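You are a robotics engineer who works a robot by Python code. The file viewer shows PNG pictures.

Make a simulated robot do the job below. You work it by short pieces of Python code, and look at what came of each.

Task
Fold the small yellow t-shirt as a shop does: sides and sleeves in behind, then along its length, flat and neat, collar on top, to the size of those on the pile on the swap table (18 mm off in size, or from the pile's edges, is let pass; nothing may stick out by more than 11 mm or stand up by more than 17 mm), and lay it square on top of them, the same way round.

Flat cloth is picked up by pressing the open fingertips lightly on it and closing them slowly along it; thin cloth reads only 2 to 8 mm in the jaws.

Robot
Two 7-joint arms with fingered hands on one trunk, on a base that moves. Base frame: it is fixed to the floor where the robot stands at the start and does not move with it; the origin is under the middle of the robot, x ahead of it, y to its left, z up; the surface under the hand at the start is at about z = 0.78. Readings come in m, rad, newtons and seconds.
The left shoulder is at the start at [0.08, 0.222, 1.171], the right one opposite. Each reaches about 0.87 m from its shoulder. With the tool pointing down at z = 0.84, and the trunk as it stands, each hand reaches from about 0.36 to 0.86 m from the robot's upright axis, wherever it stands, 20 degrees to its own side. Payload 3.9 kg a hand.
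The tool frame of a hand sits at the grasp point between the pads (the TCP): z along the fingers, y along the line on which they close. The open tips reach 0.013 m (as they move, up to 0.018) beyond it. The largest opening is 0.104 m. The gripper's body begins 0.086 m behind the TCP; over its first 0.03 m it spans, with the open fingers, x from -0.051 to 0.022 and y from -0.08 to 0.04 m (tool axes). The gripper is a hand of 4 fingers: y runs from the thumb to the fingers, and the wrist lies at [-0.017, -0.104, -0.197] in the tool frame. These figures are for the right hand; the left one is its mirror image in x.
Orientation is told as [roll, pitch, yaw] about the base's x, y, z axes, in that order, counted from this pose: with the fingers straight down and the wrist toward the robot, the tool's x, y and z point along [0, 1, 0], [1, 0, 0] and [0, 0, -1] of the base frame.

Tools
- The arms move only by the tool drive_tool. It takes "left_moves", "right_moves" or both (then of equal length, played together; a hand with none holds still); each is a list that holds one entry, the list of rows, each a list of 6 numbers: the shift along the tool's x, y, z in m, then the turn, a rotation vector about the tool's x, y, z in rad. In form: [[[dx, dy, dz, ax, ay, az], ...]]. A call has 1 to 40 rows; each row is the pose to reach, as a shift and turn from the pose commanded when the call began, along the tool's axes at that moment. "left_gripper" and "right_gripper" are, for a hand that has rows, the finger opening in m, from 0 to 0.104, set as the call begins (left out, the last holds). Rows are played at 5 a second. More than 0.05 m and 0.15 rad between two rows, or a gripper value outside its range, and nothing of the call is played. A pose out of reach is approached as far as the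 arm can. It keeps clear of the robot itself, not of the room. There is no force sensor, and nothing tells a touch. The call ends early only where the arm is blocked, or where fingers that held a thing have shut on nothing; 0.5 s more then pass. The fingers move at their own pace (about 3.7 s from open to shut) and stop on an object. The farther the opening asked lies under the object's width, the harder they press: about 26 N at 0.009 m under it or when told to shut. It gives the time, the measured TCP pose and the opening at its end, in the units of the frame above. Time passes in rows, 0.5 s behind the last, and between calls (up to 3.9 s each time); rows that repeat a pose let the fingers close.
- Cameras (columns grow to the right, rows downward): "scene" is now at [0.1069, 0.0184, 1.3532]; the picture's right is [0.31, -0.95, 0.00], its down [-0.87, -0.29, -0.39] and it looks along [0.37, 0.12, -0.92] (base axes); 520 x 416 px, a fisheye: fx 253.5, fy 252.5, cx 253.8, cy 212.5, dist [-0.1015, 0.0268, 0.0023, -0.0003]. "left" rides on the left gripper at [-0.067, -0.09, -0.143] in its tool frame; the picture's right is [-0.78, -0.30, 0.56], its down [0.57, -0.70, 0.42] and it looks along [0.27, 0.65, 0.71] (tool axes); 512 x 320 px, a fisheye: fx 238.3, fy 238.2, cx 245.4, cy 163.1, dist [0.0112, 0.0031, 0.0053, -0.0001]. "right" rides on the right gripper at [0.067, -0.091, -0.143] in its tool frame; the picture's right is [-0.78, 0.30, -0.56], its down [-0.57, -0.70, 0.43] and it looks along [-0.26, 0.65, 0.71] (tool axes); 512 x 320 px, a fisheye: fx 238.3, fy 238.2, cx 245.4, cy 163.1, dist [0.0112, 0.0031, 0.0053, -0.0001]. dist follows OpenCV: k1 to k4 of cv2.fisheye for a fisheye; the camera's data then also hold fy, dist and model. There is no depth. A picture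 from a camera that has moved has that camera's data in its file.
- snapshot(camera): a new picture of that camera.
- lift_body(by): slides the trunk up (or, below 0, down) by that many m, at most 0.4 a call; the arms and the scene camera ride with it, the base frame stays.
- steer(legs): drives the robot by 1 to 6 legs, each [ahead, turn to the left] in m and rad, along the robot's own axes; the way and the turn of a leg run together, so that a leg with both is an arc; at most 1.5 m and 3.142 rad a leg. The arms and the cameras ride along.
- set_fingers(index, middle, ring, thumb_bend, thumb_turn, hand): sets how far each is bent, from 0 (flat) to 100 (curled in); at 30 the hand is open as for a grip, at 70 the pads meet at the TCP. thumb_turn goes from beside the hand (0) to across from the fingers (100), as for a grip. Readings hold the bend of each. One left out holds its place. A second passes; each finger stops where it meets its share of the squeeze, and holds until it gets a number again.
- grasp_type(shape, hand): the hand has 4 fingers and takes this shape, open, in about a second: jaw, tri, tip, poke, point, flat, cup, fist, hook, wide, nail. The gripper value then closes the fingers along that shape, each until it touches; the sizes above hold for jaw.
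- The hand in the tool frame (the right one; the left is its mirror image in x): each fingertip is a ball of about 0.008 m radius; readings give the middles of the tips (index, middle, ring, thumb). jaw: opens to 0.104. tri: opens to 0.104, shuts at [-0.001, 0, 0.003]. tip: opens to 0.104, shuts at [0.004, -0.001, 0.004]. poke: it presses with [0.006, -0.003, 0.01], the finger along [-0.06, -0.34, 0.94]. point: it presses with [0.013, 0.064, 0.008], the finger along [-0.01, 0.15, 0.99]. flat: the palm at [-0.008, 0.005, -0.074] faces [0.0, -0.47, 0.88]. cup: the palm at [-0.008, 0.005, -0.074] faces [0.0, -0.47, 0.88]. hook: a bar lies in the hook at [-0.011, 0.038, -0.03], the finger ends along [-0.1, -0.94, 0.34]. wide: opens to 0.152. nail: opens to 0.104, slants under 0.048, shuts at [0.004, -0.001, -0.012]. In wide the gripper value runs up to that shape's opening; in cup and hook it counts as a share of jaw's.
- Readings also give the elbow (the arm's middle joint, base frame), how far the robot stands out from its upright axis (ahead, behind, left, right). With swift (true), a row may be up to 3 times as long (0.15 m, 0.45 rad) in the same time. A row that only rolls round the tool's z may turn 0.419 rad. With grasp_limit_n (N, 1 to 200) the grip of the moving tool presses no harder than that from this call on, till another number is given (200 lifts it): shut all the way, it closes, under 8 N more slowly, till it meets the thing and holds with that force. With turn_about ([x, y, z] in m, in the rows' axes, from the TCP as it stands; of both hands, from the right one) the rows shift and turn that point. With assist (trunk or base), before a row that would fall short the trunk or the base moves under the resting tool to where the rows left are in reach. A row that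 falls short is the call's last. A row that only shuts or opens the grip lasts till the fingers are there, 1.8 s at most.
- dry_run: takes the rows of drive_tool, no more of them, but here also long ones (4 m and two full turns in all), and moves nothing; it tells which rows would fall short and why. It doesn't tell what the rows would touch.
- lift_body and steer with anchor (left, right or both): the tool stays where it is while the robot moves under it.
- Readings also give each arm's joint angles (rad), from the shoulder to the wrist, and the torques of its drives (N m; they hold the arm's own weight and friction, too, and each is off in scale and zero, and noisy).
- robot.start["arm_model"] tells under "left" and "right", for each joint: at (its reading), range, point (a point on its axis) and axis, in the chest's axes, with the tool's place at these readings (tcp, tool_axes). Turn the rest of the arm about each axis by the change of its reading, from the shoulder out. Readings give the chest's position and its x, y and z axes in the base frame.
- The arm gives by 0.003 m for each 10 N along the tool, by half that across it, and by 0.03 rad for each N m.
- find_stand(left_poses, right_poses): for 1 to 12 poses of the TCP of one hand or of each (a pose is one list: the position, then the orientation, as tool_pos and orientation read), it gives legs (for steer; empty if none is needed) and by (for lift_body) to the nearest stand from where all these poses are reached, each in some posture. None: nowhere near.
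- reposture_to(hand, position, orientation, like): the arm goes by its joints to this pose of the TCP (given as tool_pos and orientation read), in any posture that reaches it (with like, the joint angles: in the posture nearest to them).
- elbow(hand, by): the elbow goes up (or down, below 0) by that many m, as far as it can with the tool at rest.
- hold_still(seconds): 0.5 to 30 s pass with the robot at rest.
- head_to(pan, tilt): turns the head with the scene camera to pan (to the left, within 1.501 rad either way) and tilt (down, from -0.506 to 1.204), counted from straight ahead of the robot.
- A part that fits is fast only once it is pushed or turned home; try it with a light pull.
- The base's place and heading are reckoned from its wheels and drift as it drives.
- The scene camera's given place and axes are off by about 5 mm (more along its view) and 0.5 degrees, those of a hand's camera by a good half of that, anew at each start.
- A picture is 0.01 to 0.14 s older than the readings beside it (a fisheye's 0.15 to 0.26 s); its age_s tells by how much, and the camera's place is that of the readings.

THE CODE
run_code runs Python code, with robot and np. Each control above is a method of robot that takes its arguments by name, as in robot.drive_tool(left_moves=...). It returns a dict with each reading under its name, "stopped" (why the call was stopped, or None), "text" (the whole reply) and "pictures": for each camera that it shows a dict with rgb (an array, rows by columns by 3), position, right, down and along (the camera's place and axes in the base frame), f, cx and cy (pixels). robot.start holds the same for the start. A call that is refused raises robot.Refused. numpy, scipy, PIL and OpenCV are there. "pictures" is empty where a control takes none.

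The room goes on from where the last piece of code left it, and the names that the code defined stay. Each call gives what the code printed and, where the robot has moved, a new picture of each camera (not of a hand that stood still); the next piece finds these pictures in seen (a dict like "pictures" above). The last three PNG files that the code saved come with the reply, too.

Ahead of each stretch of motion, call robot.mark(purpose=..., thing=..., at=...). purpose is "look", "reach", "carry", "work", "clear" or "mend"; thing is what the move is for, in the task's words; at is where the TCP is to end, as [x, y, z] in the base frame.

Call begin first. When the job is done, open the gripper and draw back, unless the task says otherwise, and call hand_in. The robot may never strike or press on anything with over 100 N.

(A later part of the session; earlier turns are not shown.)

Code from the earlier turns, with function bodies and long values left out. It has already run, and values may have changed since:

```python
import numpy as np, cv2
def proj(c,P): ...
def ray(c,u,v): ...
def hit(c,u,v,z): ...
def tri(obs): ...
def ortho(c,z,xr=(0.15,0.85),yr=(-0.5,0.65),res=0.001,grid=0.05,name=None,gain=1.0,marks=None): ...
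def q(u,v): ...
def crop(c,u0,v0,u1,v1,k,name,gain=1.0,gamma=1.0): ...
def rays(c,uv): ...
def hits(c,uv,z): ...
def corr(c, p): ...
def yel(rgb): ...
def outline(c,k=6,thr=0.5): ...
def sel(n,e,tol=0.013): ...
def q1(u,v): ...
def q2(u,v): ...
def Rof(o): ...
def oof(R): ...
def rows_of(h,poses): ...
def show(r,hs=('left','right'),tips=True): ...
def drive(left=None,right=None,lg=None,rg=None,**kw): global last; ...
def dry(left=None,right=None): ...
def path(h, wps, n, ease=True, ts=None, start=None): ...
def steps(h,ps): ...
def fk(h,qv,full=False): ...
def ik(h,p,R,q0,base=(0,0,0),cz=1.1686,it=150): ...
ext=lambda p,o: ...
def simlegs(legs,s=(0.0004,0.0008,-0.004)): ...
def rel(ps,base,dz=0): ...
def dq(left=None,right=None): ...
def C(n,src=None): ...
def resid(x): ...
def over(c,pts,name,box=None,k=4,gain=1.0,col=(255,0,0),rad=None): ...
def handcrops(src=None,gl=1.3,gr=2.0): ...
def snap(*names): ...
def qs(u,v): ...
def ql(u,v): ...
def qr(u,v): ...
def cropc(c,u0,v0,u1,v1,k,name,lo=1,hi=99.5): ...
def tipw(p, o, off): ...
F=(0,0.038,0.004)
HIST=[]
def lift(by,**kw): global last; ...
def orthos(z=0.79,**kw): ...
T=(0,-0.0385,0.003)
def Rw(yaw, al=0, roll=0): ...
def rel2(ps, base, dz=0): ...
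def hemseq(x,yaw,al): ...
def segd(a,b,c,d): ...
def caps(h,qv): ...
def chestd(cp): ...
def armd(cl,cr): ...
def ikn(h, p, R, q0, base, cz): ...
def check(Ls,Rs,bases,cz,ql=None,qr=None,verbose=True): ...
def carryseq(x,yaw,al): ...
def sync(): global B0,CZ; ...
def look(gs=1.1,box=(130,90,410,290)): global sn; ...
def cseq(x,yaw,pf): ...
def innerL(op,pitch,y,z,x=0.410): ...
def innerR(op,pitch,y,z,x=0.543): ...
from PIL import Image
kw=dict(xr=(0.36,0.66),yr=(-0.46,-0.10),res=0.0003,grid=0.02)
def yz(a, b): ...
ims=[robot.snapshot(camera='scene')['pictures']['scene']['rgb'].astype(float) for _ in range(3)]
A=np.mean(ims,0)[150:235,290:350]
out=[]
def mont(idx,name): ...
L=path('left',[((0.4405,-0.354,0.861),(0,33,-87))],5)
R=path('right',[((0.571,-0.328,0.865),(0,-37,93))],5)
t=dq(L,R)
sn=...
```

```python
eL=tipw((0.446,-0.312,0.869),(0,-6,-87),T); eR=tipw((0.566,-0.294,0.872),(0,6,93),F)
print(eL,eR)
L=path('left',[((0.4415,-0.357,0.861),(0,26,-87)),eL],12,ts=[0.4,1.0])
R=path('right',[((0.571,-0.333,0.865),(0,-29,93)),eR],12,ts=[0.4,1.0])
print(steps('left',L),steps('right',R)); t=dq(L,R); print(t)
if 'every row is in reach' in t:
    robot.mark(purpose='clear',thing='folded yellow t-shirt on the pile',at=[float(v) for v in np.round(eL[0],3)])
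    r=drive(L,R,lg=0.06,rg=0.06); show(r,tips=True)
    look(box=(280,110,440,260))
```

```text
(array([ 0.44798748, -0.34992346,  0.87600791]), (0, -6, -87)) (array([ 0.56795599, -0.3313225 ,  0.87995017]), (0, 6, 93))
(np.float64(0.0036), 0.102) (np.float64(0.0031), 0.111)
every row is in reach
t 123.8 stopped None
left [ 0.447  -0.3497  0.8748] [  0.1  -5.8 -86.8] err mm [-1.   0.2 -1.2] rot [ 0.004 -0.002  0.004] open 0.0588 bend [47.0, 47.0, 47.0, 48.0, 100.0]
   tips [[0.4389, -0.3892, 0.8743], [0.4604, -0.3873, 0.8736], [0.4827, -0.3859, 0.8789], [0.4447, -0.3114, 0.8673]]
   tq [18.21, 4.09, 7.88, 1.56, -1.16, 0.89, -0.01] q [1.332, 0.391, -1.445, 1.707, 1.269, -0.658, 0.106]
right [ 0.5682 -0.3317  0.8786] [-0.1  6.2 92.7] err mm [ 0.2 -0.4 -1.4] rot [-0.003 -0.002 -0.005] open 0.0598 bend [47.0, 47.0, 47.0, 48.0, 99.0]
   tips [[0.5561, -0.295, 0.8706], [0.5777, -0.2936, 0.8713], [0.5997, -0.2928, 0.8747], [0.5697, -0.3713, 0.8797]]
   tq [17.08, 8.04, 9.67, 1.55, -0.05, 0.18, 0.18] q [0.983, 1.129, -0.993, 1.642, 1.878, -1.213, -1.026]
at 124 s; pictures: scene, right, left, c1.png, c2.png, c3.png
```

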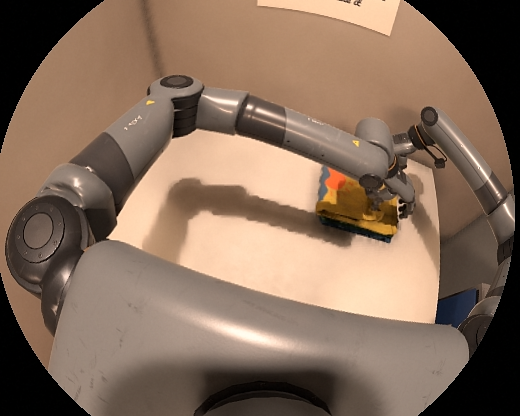

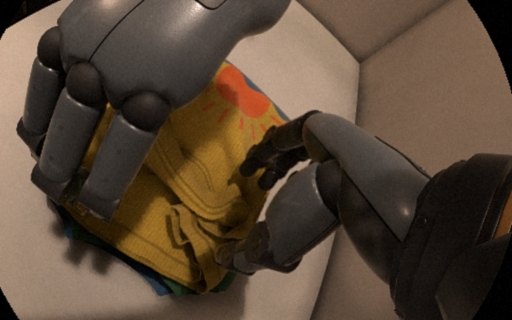

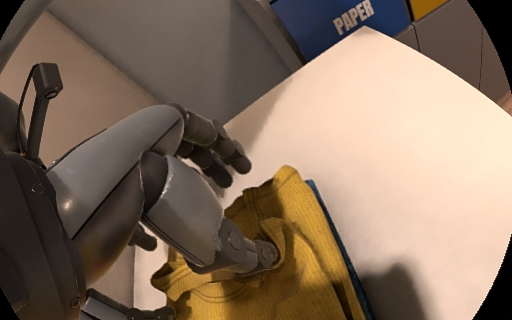

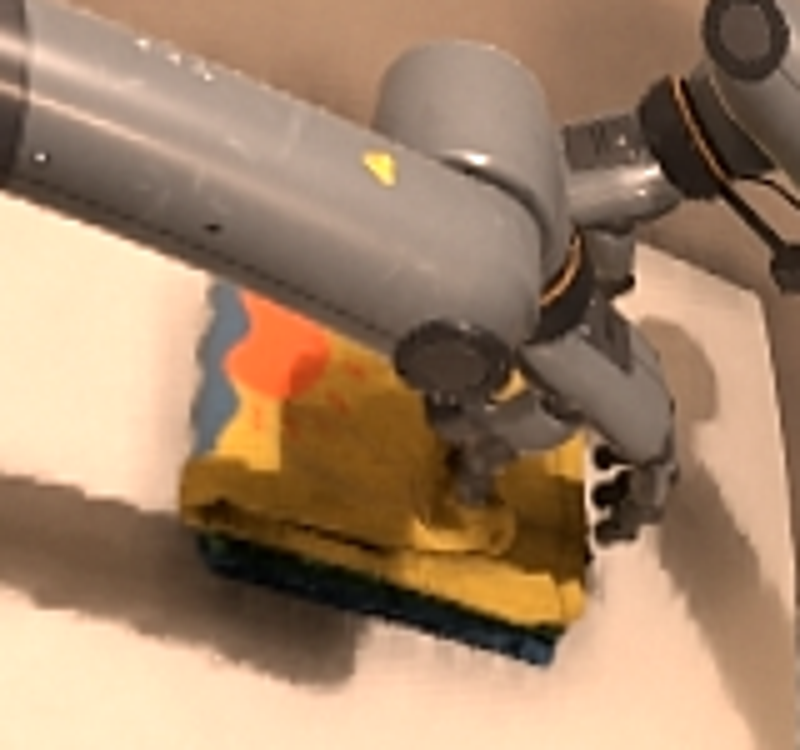

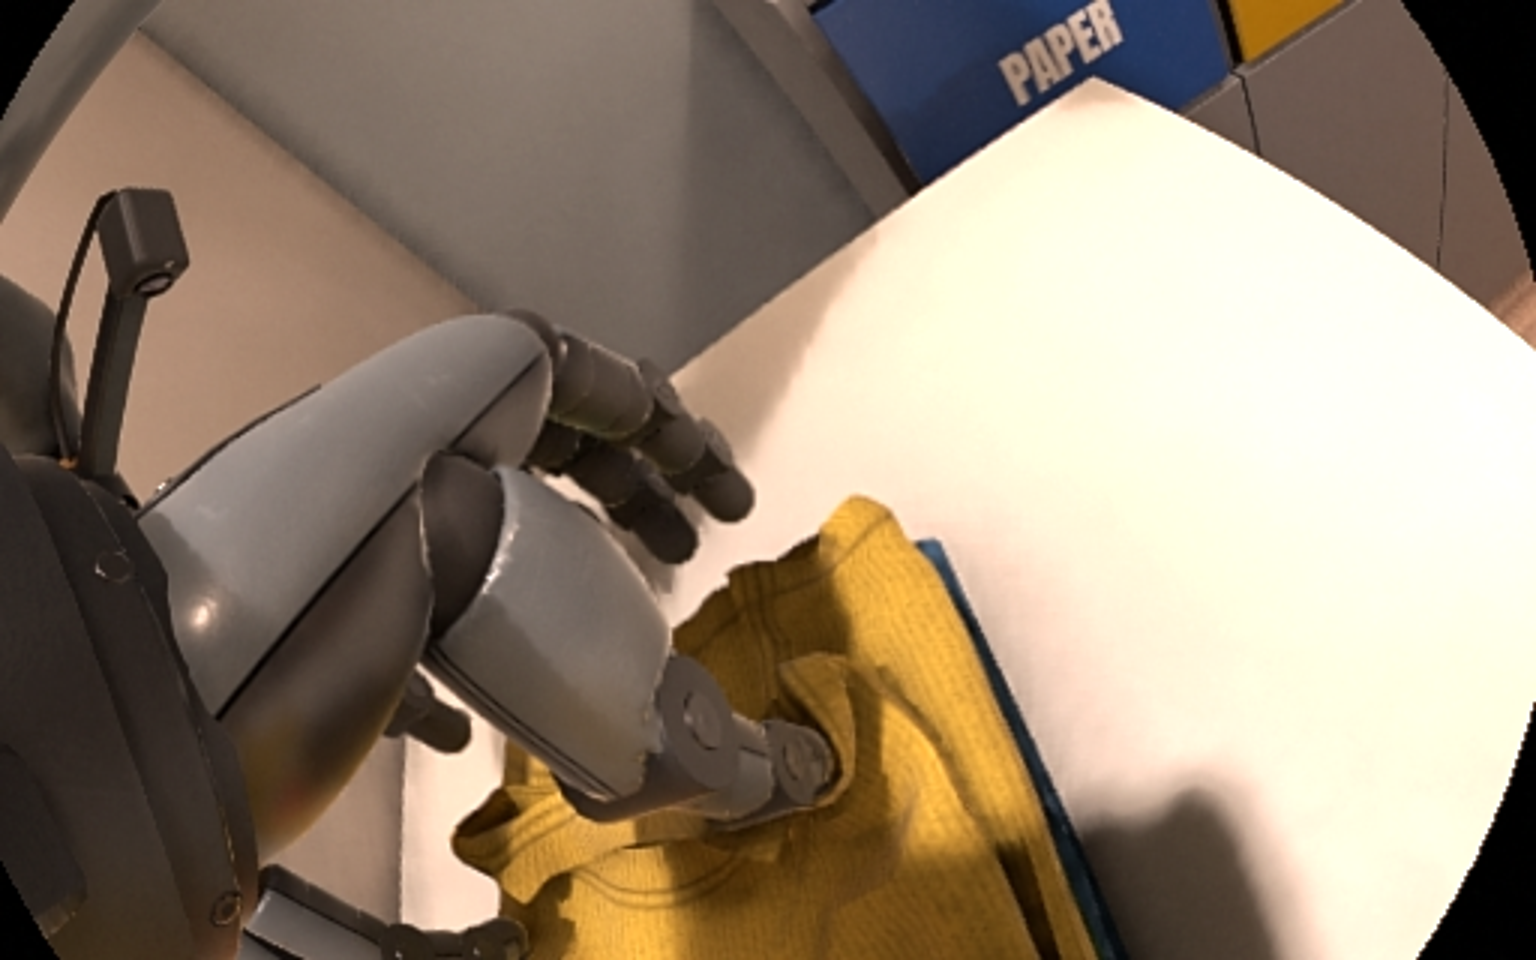

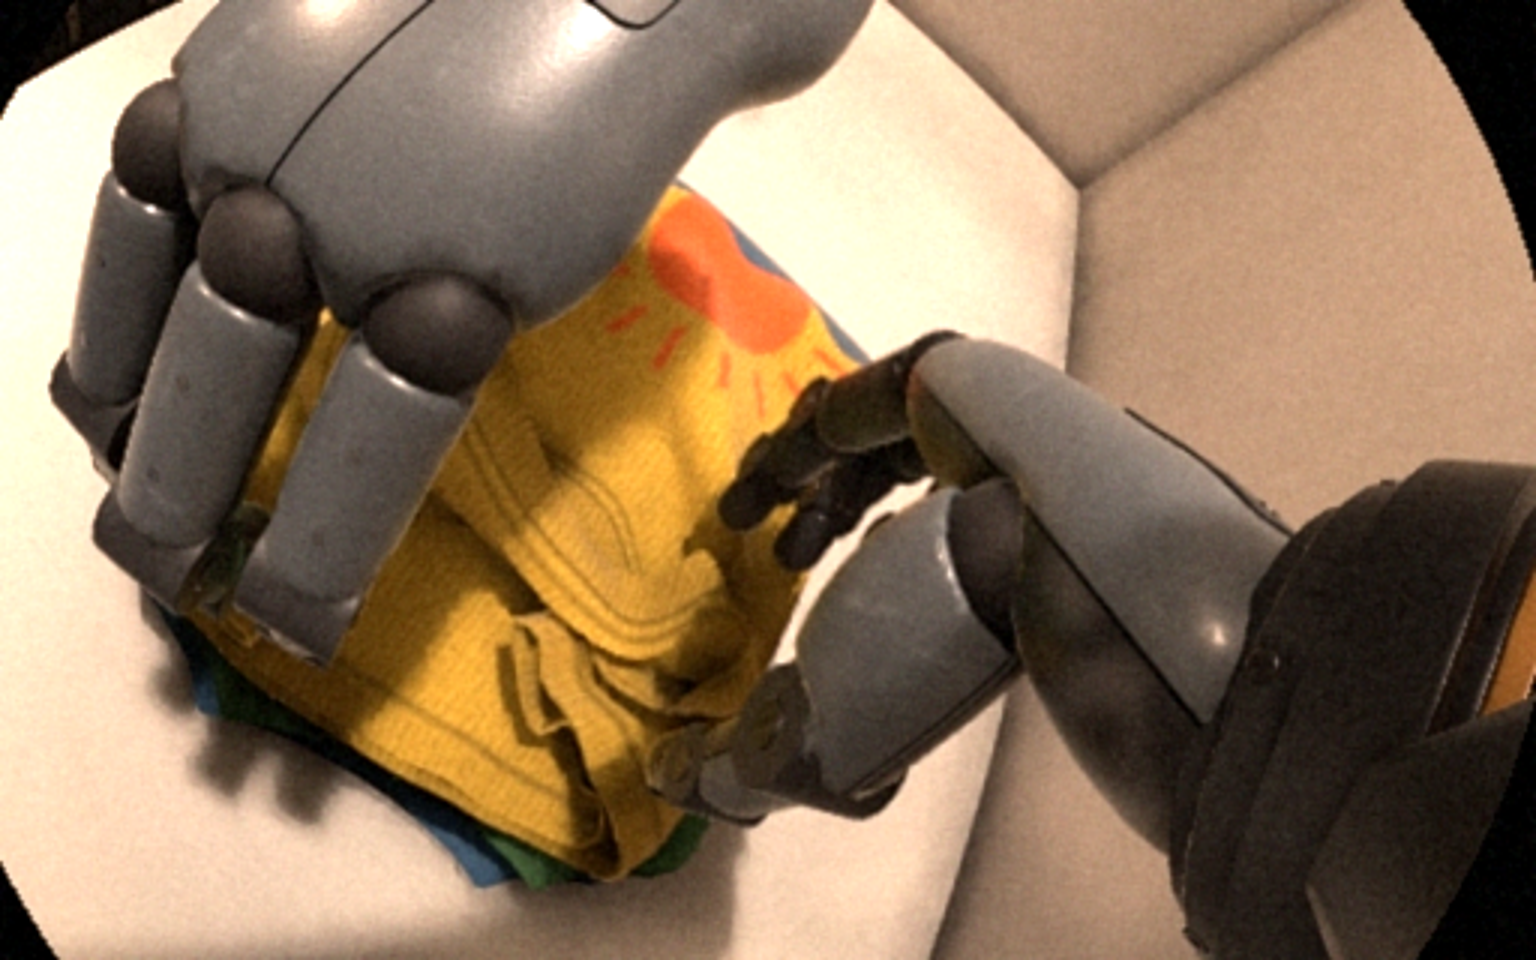

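```python
cl,cr,cs=C('left',sn),C('right',sn),C('scene',sn)
def avg(n,k=4):
    c=dict(robot.snapshot(camera=n)['pictures'][n]); c['rgb']=np.mean([c['rgb'].astype(float)]+[robot.snapshot(camera=n)['pictures'][n]['rgb'].astype(float) for _ in range(k-1)],0); return c
ar=avg('right'); al=avg('left')
cropc(ar,110,120,280,305,7,'a1.png',hi=85)
cropc(al,140,155,370,320,6,'a2.png',hi=60)
ortho(cr,0.825,name='o_r.png',gain=1.7,**kw)
```

```text
at 124 s; pictures: a1.png, a2.png, o_r.png
```

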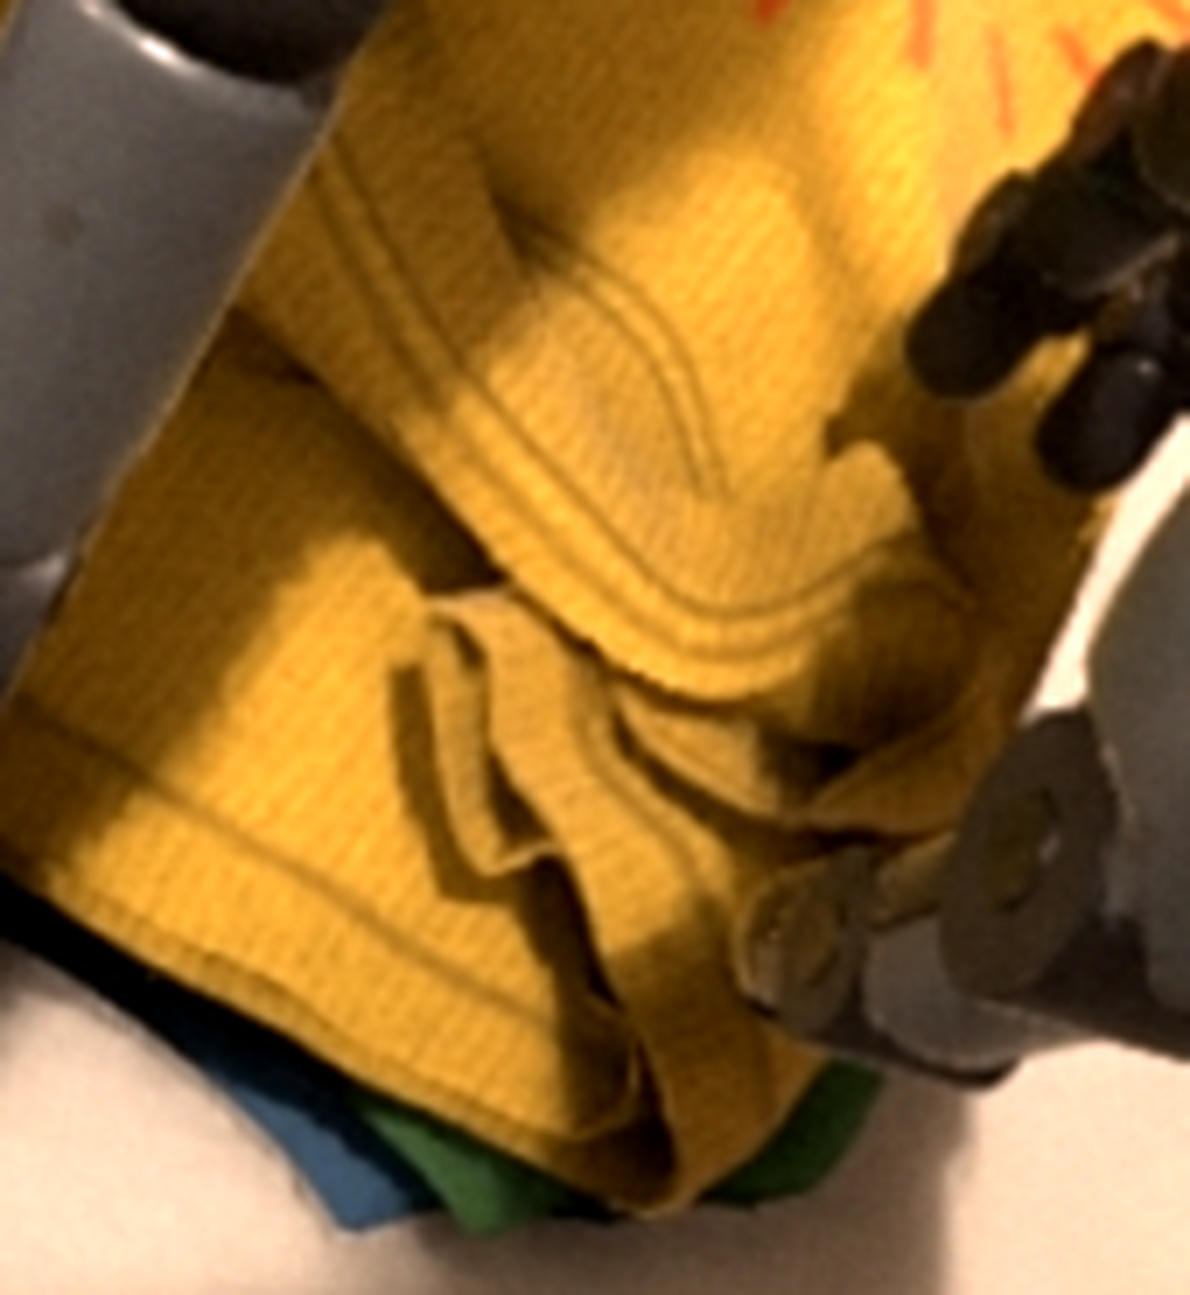

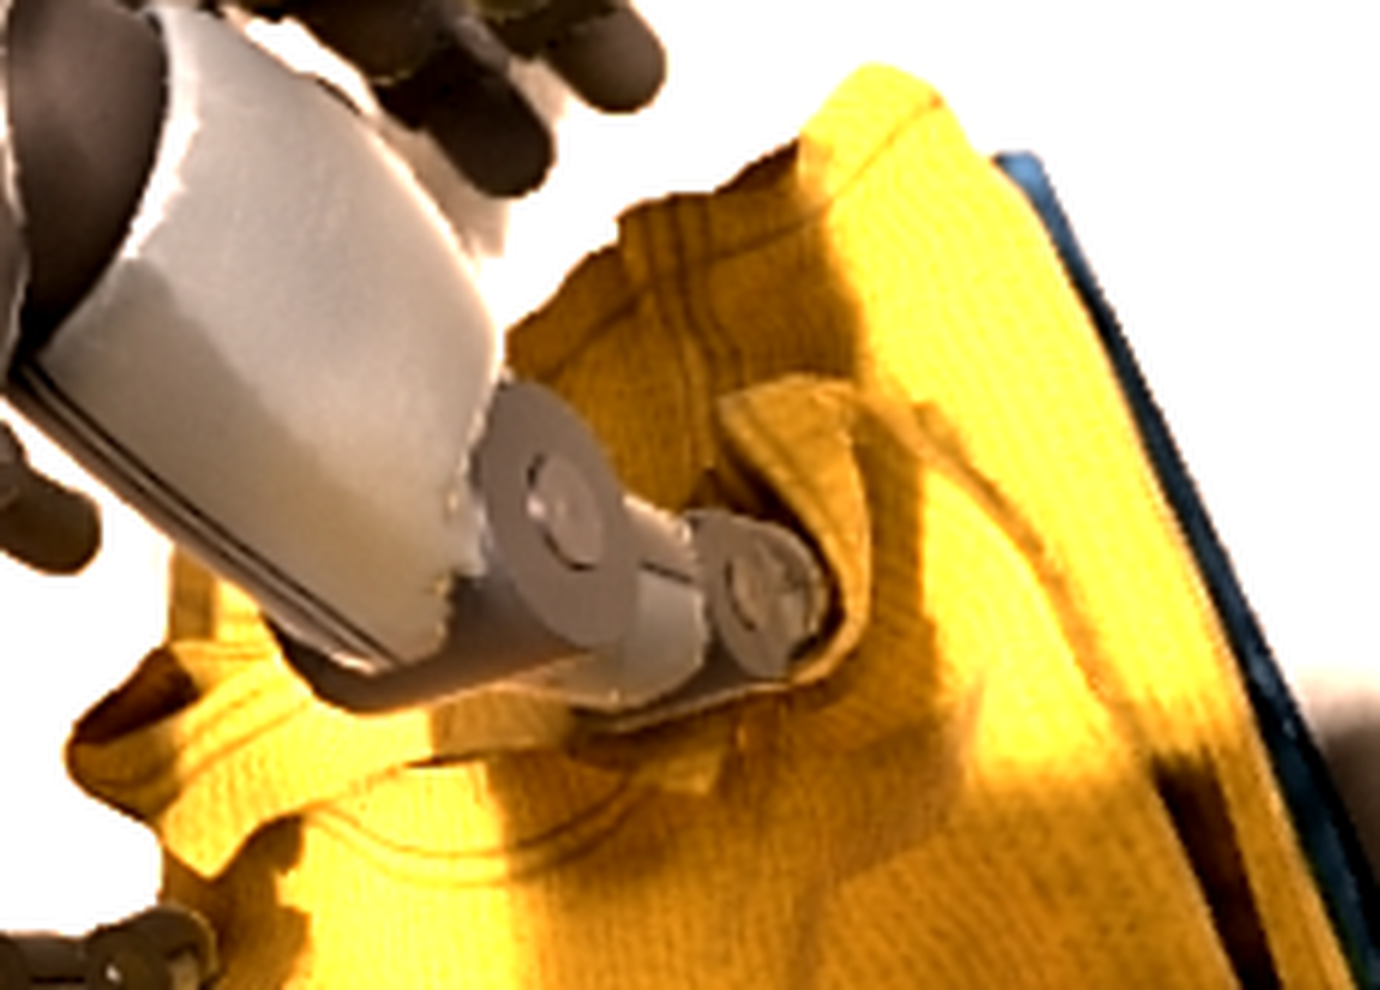

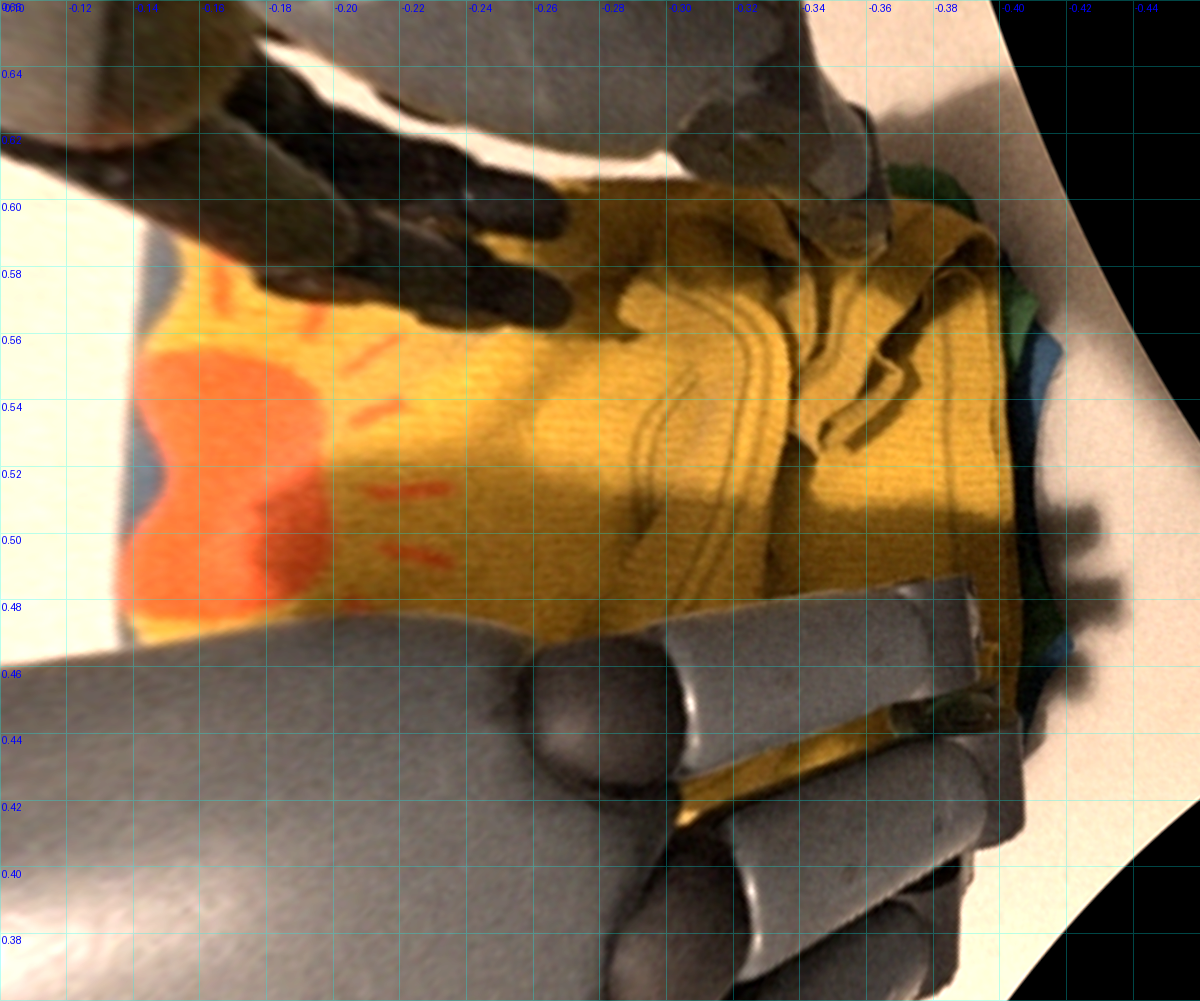

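```python
print(cr['position'],cl['position'])
kw2=dict(xr=(0.40,0.64),yr=(-0.42,-0.14),res=0.0004,grid=0.02)
asn=avg('scene')
cs2=C('scene',{'scene':asn}); cr2=C('right',{'right':ar}); cl2=C('left',{'left':al})
for c in (cs2,cr2,cl2): c['rgb']=c['rgb'].astype(np.uint8)
def panel(cams,zs,name,kw=kw2):
    rows=[]
    for z in zs:
        row=[]
        for c,g in cams:
            ortho(c,z,name='tmp.png',gain=g,**kw); row.append(np.array(Image.open('tmp.png')))
        rows.append(np.concatenate(row,1))
    Image.fromarray(np.concatenate(rows,0)).save(name)
    import os; os.remove('tmp.png')
panel([(C('scene',HIST[-2]),1.0),(cr2,1.8)],[0.84,0.853],'p1.png')
panel([(cl2,1.5),(cr2,1.8)],[0.835,0.853],'p2.png')
```

```text
[ 0.50318093 -0.41125149  1.03172988] [ 0.37537031 -0.25107545  1.00562369]
at 124 s; pictures: p1.png, p2.png
```

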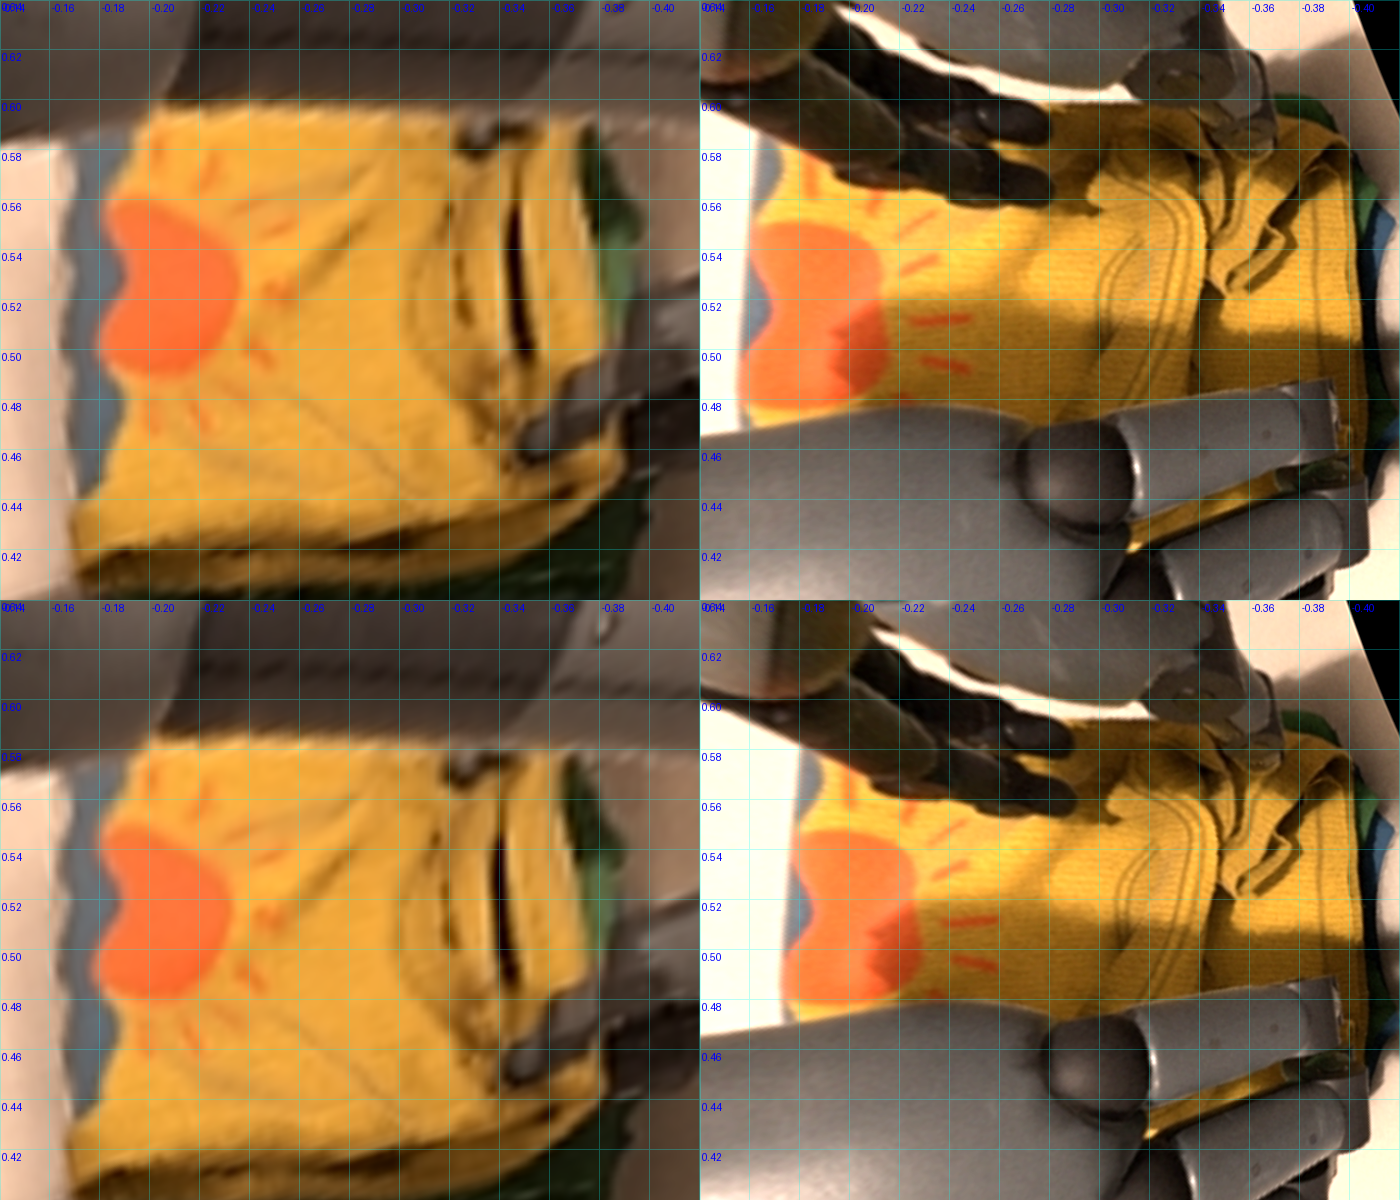

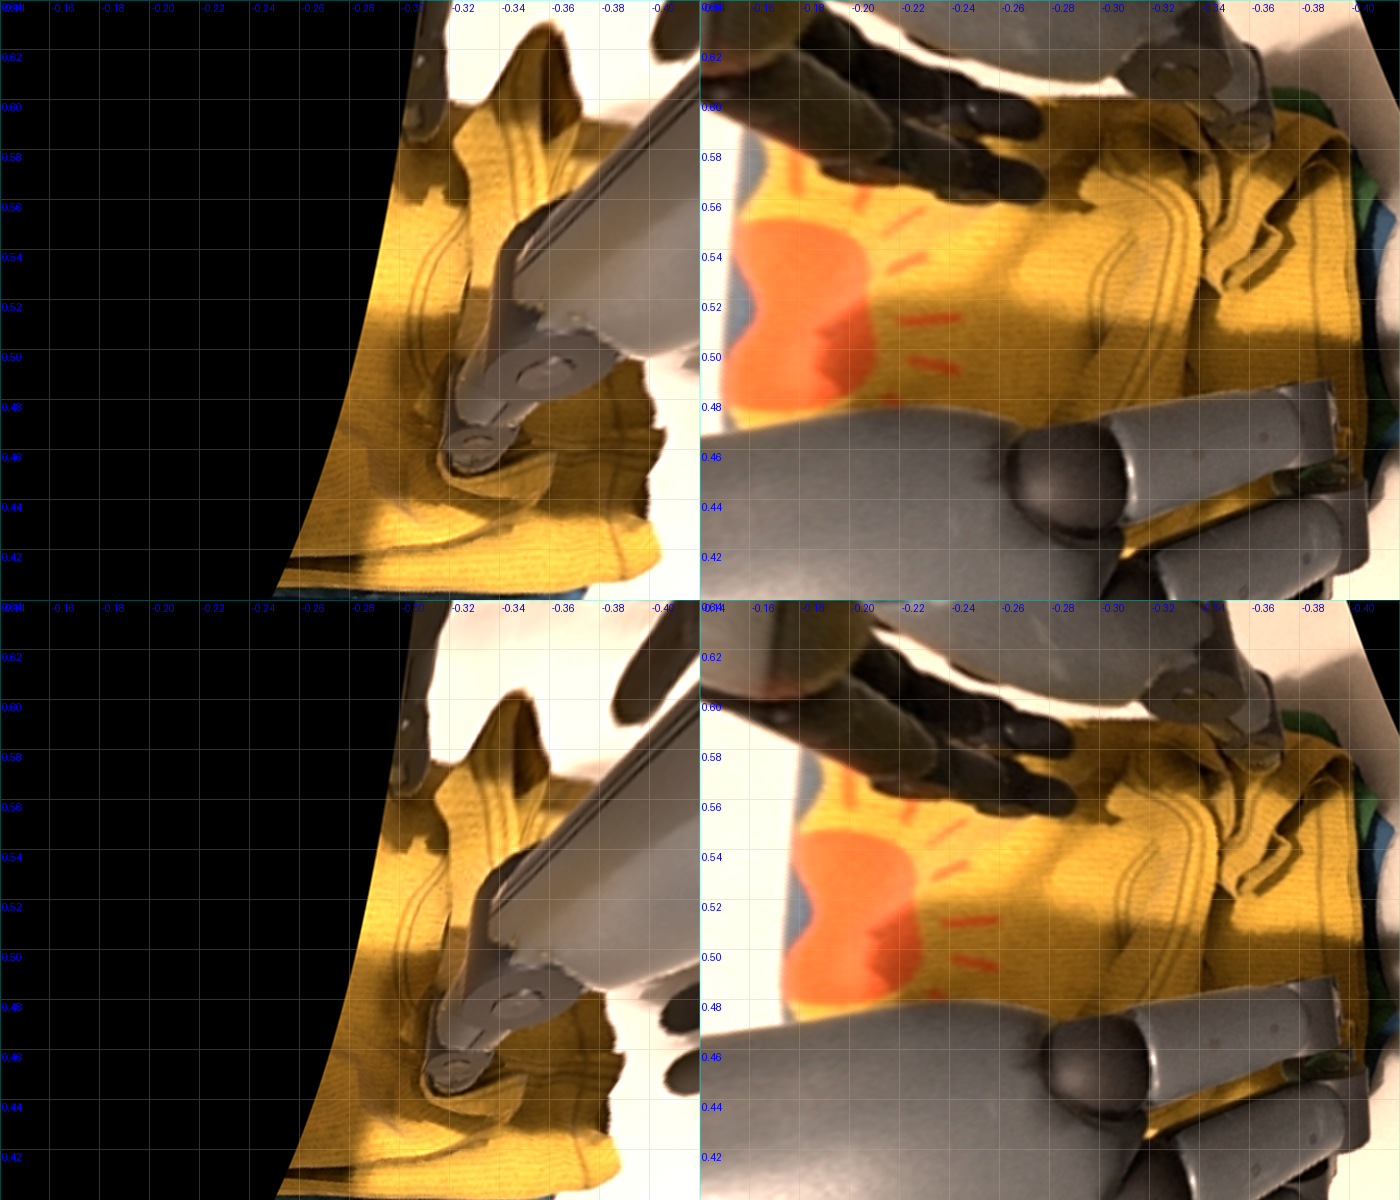

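```python
oL=(0,-9,-87); oR=(0,9,93)
wl=[(0.447,-0.314,0.886),(0.456,-0.291,0.882),(0.459,-0.281,0.860),(0.460,-0.295,0.850),(0.461,-0.330,0.849),(0.462,-0.370,0.845)]
wr=[(0.564,-0.290,0.873),(0.561,-0.284,0.870),(0.559,-0.280,0.861),(0.559,-0.293,0.854),(0.560,-0.327,0.853),(0.562,-0.365,0.849)]
ts=[0.16,0.29,0.42,0.53,0.75,1.0]
L=path('left',[tipw(p,oL,T) for p in wl],22,ease=False,ts=ts)
R=path('right',[tipw(p,oR,F) for p in wr],22,ease=False,ts=ts)
print(steps('left',L),steps('right',R)); t=dq(L,R); print(t)
if 'every row is in reach' in t:
    robot.mark(purpose='work',thing='collar end of the yellow t-shirt, stroked flat',at=[float(v) for v in np.round(L[-1][0],3)])
    r=drive(L,R); show(r,tips=True)
    look(box=(280,110,440,260))
```

```text
(np.float64(0.011), 0.022) (np.float64(0.0073), 0.022)
every row is in reach
t 129.0 stopped None
left [ 0.4629 -0.408   0.8534] [  0.   -8.7 -86.9] err mm [-1.1 -0.5 -0.6] rot [0.005 0.    0.001] open 0.0596 bend [47.0, 47.0, 47.0, 48.0, 100.0]
   tips [[0.4547, -0.4474, 0.8549], [0.4762, -0.4457, 0.8541], [0.4985, -0.4441, 0.8594], [0.4607, -0.3702, 0.844]]
   tq [17.71, 2.89, 7.53, 2.1, -1.25, 0.95, 0.02] q [1.323, 0.183, -1.44, 1.431, 1.325, -0.592, -0.009]
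right [ 0.5641 -0.4028  0.8586] [ 0.1  9.  93. ] err mm [ 0.2 -0.9 -0.3] rot [-0.     0.002 -0.   ] open 0.0598 bend [47.0, 47.0, 47.0, 48.0, 99.0]
   tips [[0.5518, -0.3666, 0.8488], [0.5734, -0.365, 0.8494], [0.5954, -0.364, 0.8528], [0.5658, -0.4423, 0.8616]]
   tq [16.13, 8.13, 8.78, 0.8, -0.28, 0.06, 0.12] q [0.915, 1.194, -0.969, 1.581, 1.881, -1.257, -1.166]
at 129 s; pictures: scene, right, left, c1.png, c2.png, c3.png
```

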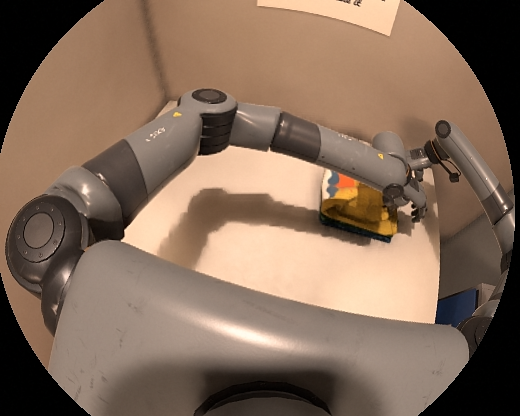

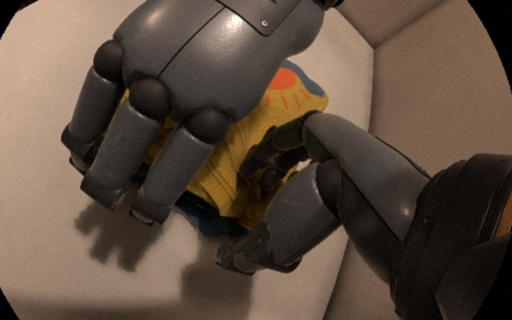

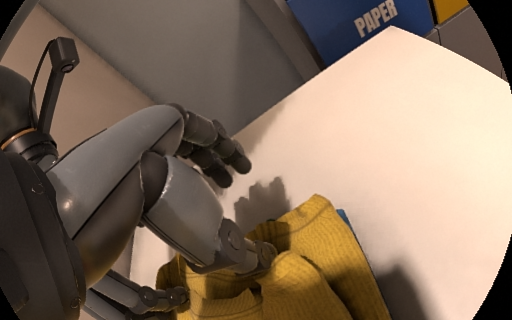

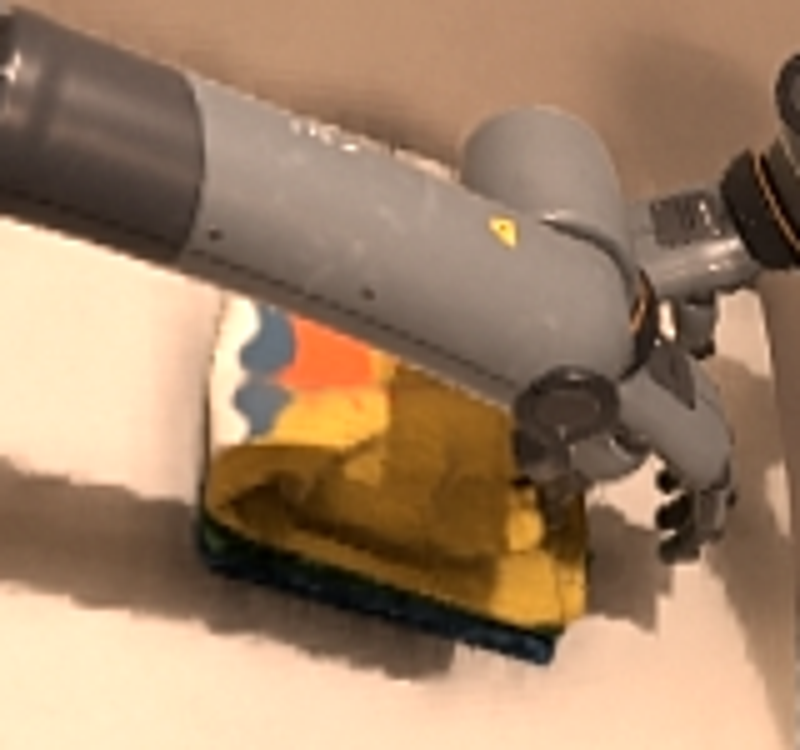

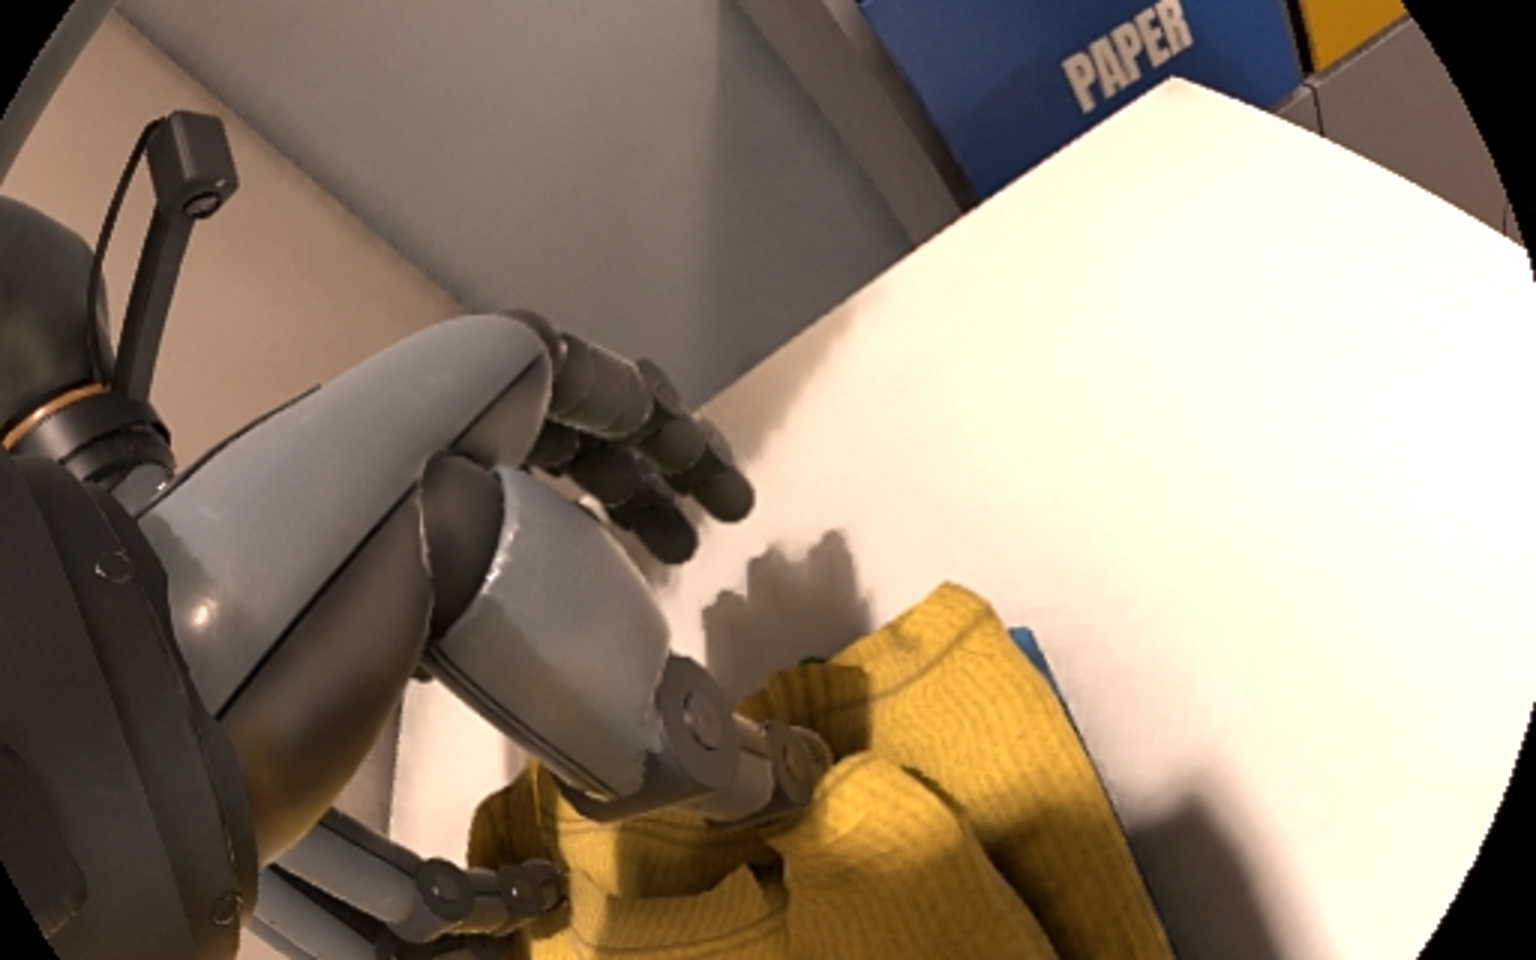

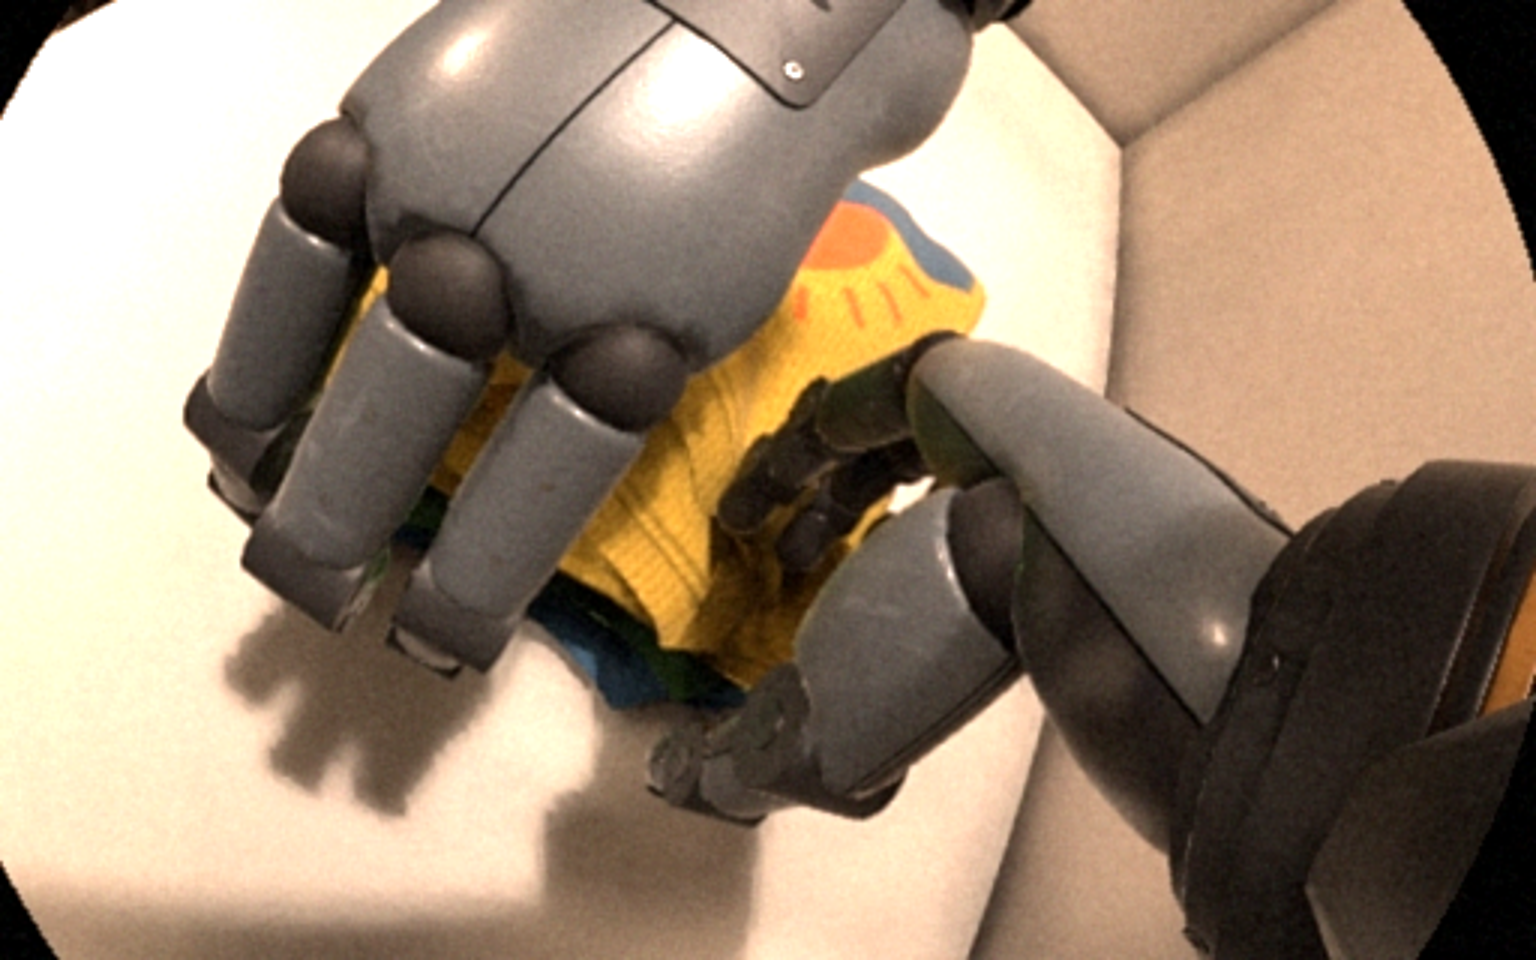

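```python
def cams():
    global cs2,cr2,cl2
    a={n:avg(n,3) for n in ('scene','left','right')}
    for n in a: a[n]['rgb']=np.round(a[n]['rgb']).astype(np.uint8)
    cs2,cr2,cl2=C('scene',a),C('right',a),C('left',a)
cams()
cropc(cl2,140,180,400,320,6,'a2.png',hi=75)
cropc(cs2,310,160,410,250,11,'a1.png',hi=70)
kw3=dict(xr=(0.39,0.63),yr=(-0.44,-0.16),res=0.0004,grid=0.02)
panel([(cl2,1.4),(cr2,2.0)],[0.835,0.85],'p2.png',kw3)
print(cl2['position'],cr2['position'])
```

```text
[ 0.39117342 -0.30218905  0.97841088] [ 0.49949172 -0.47398097  1.01540188]
at 129 s; pictures: a2.png, a1.png, p2.png
```

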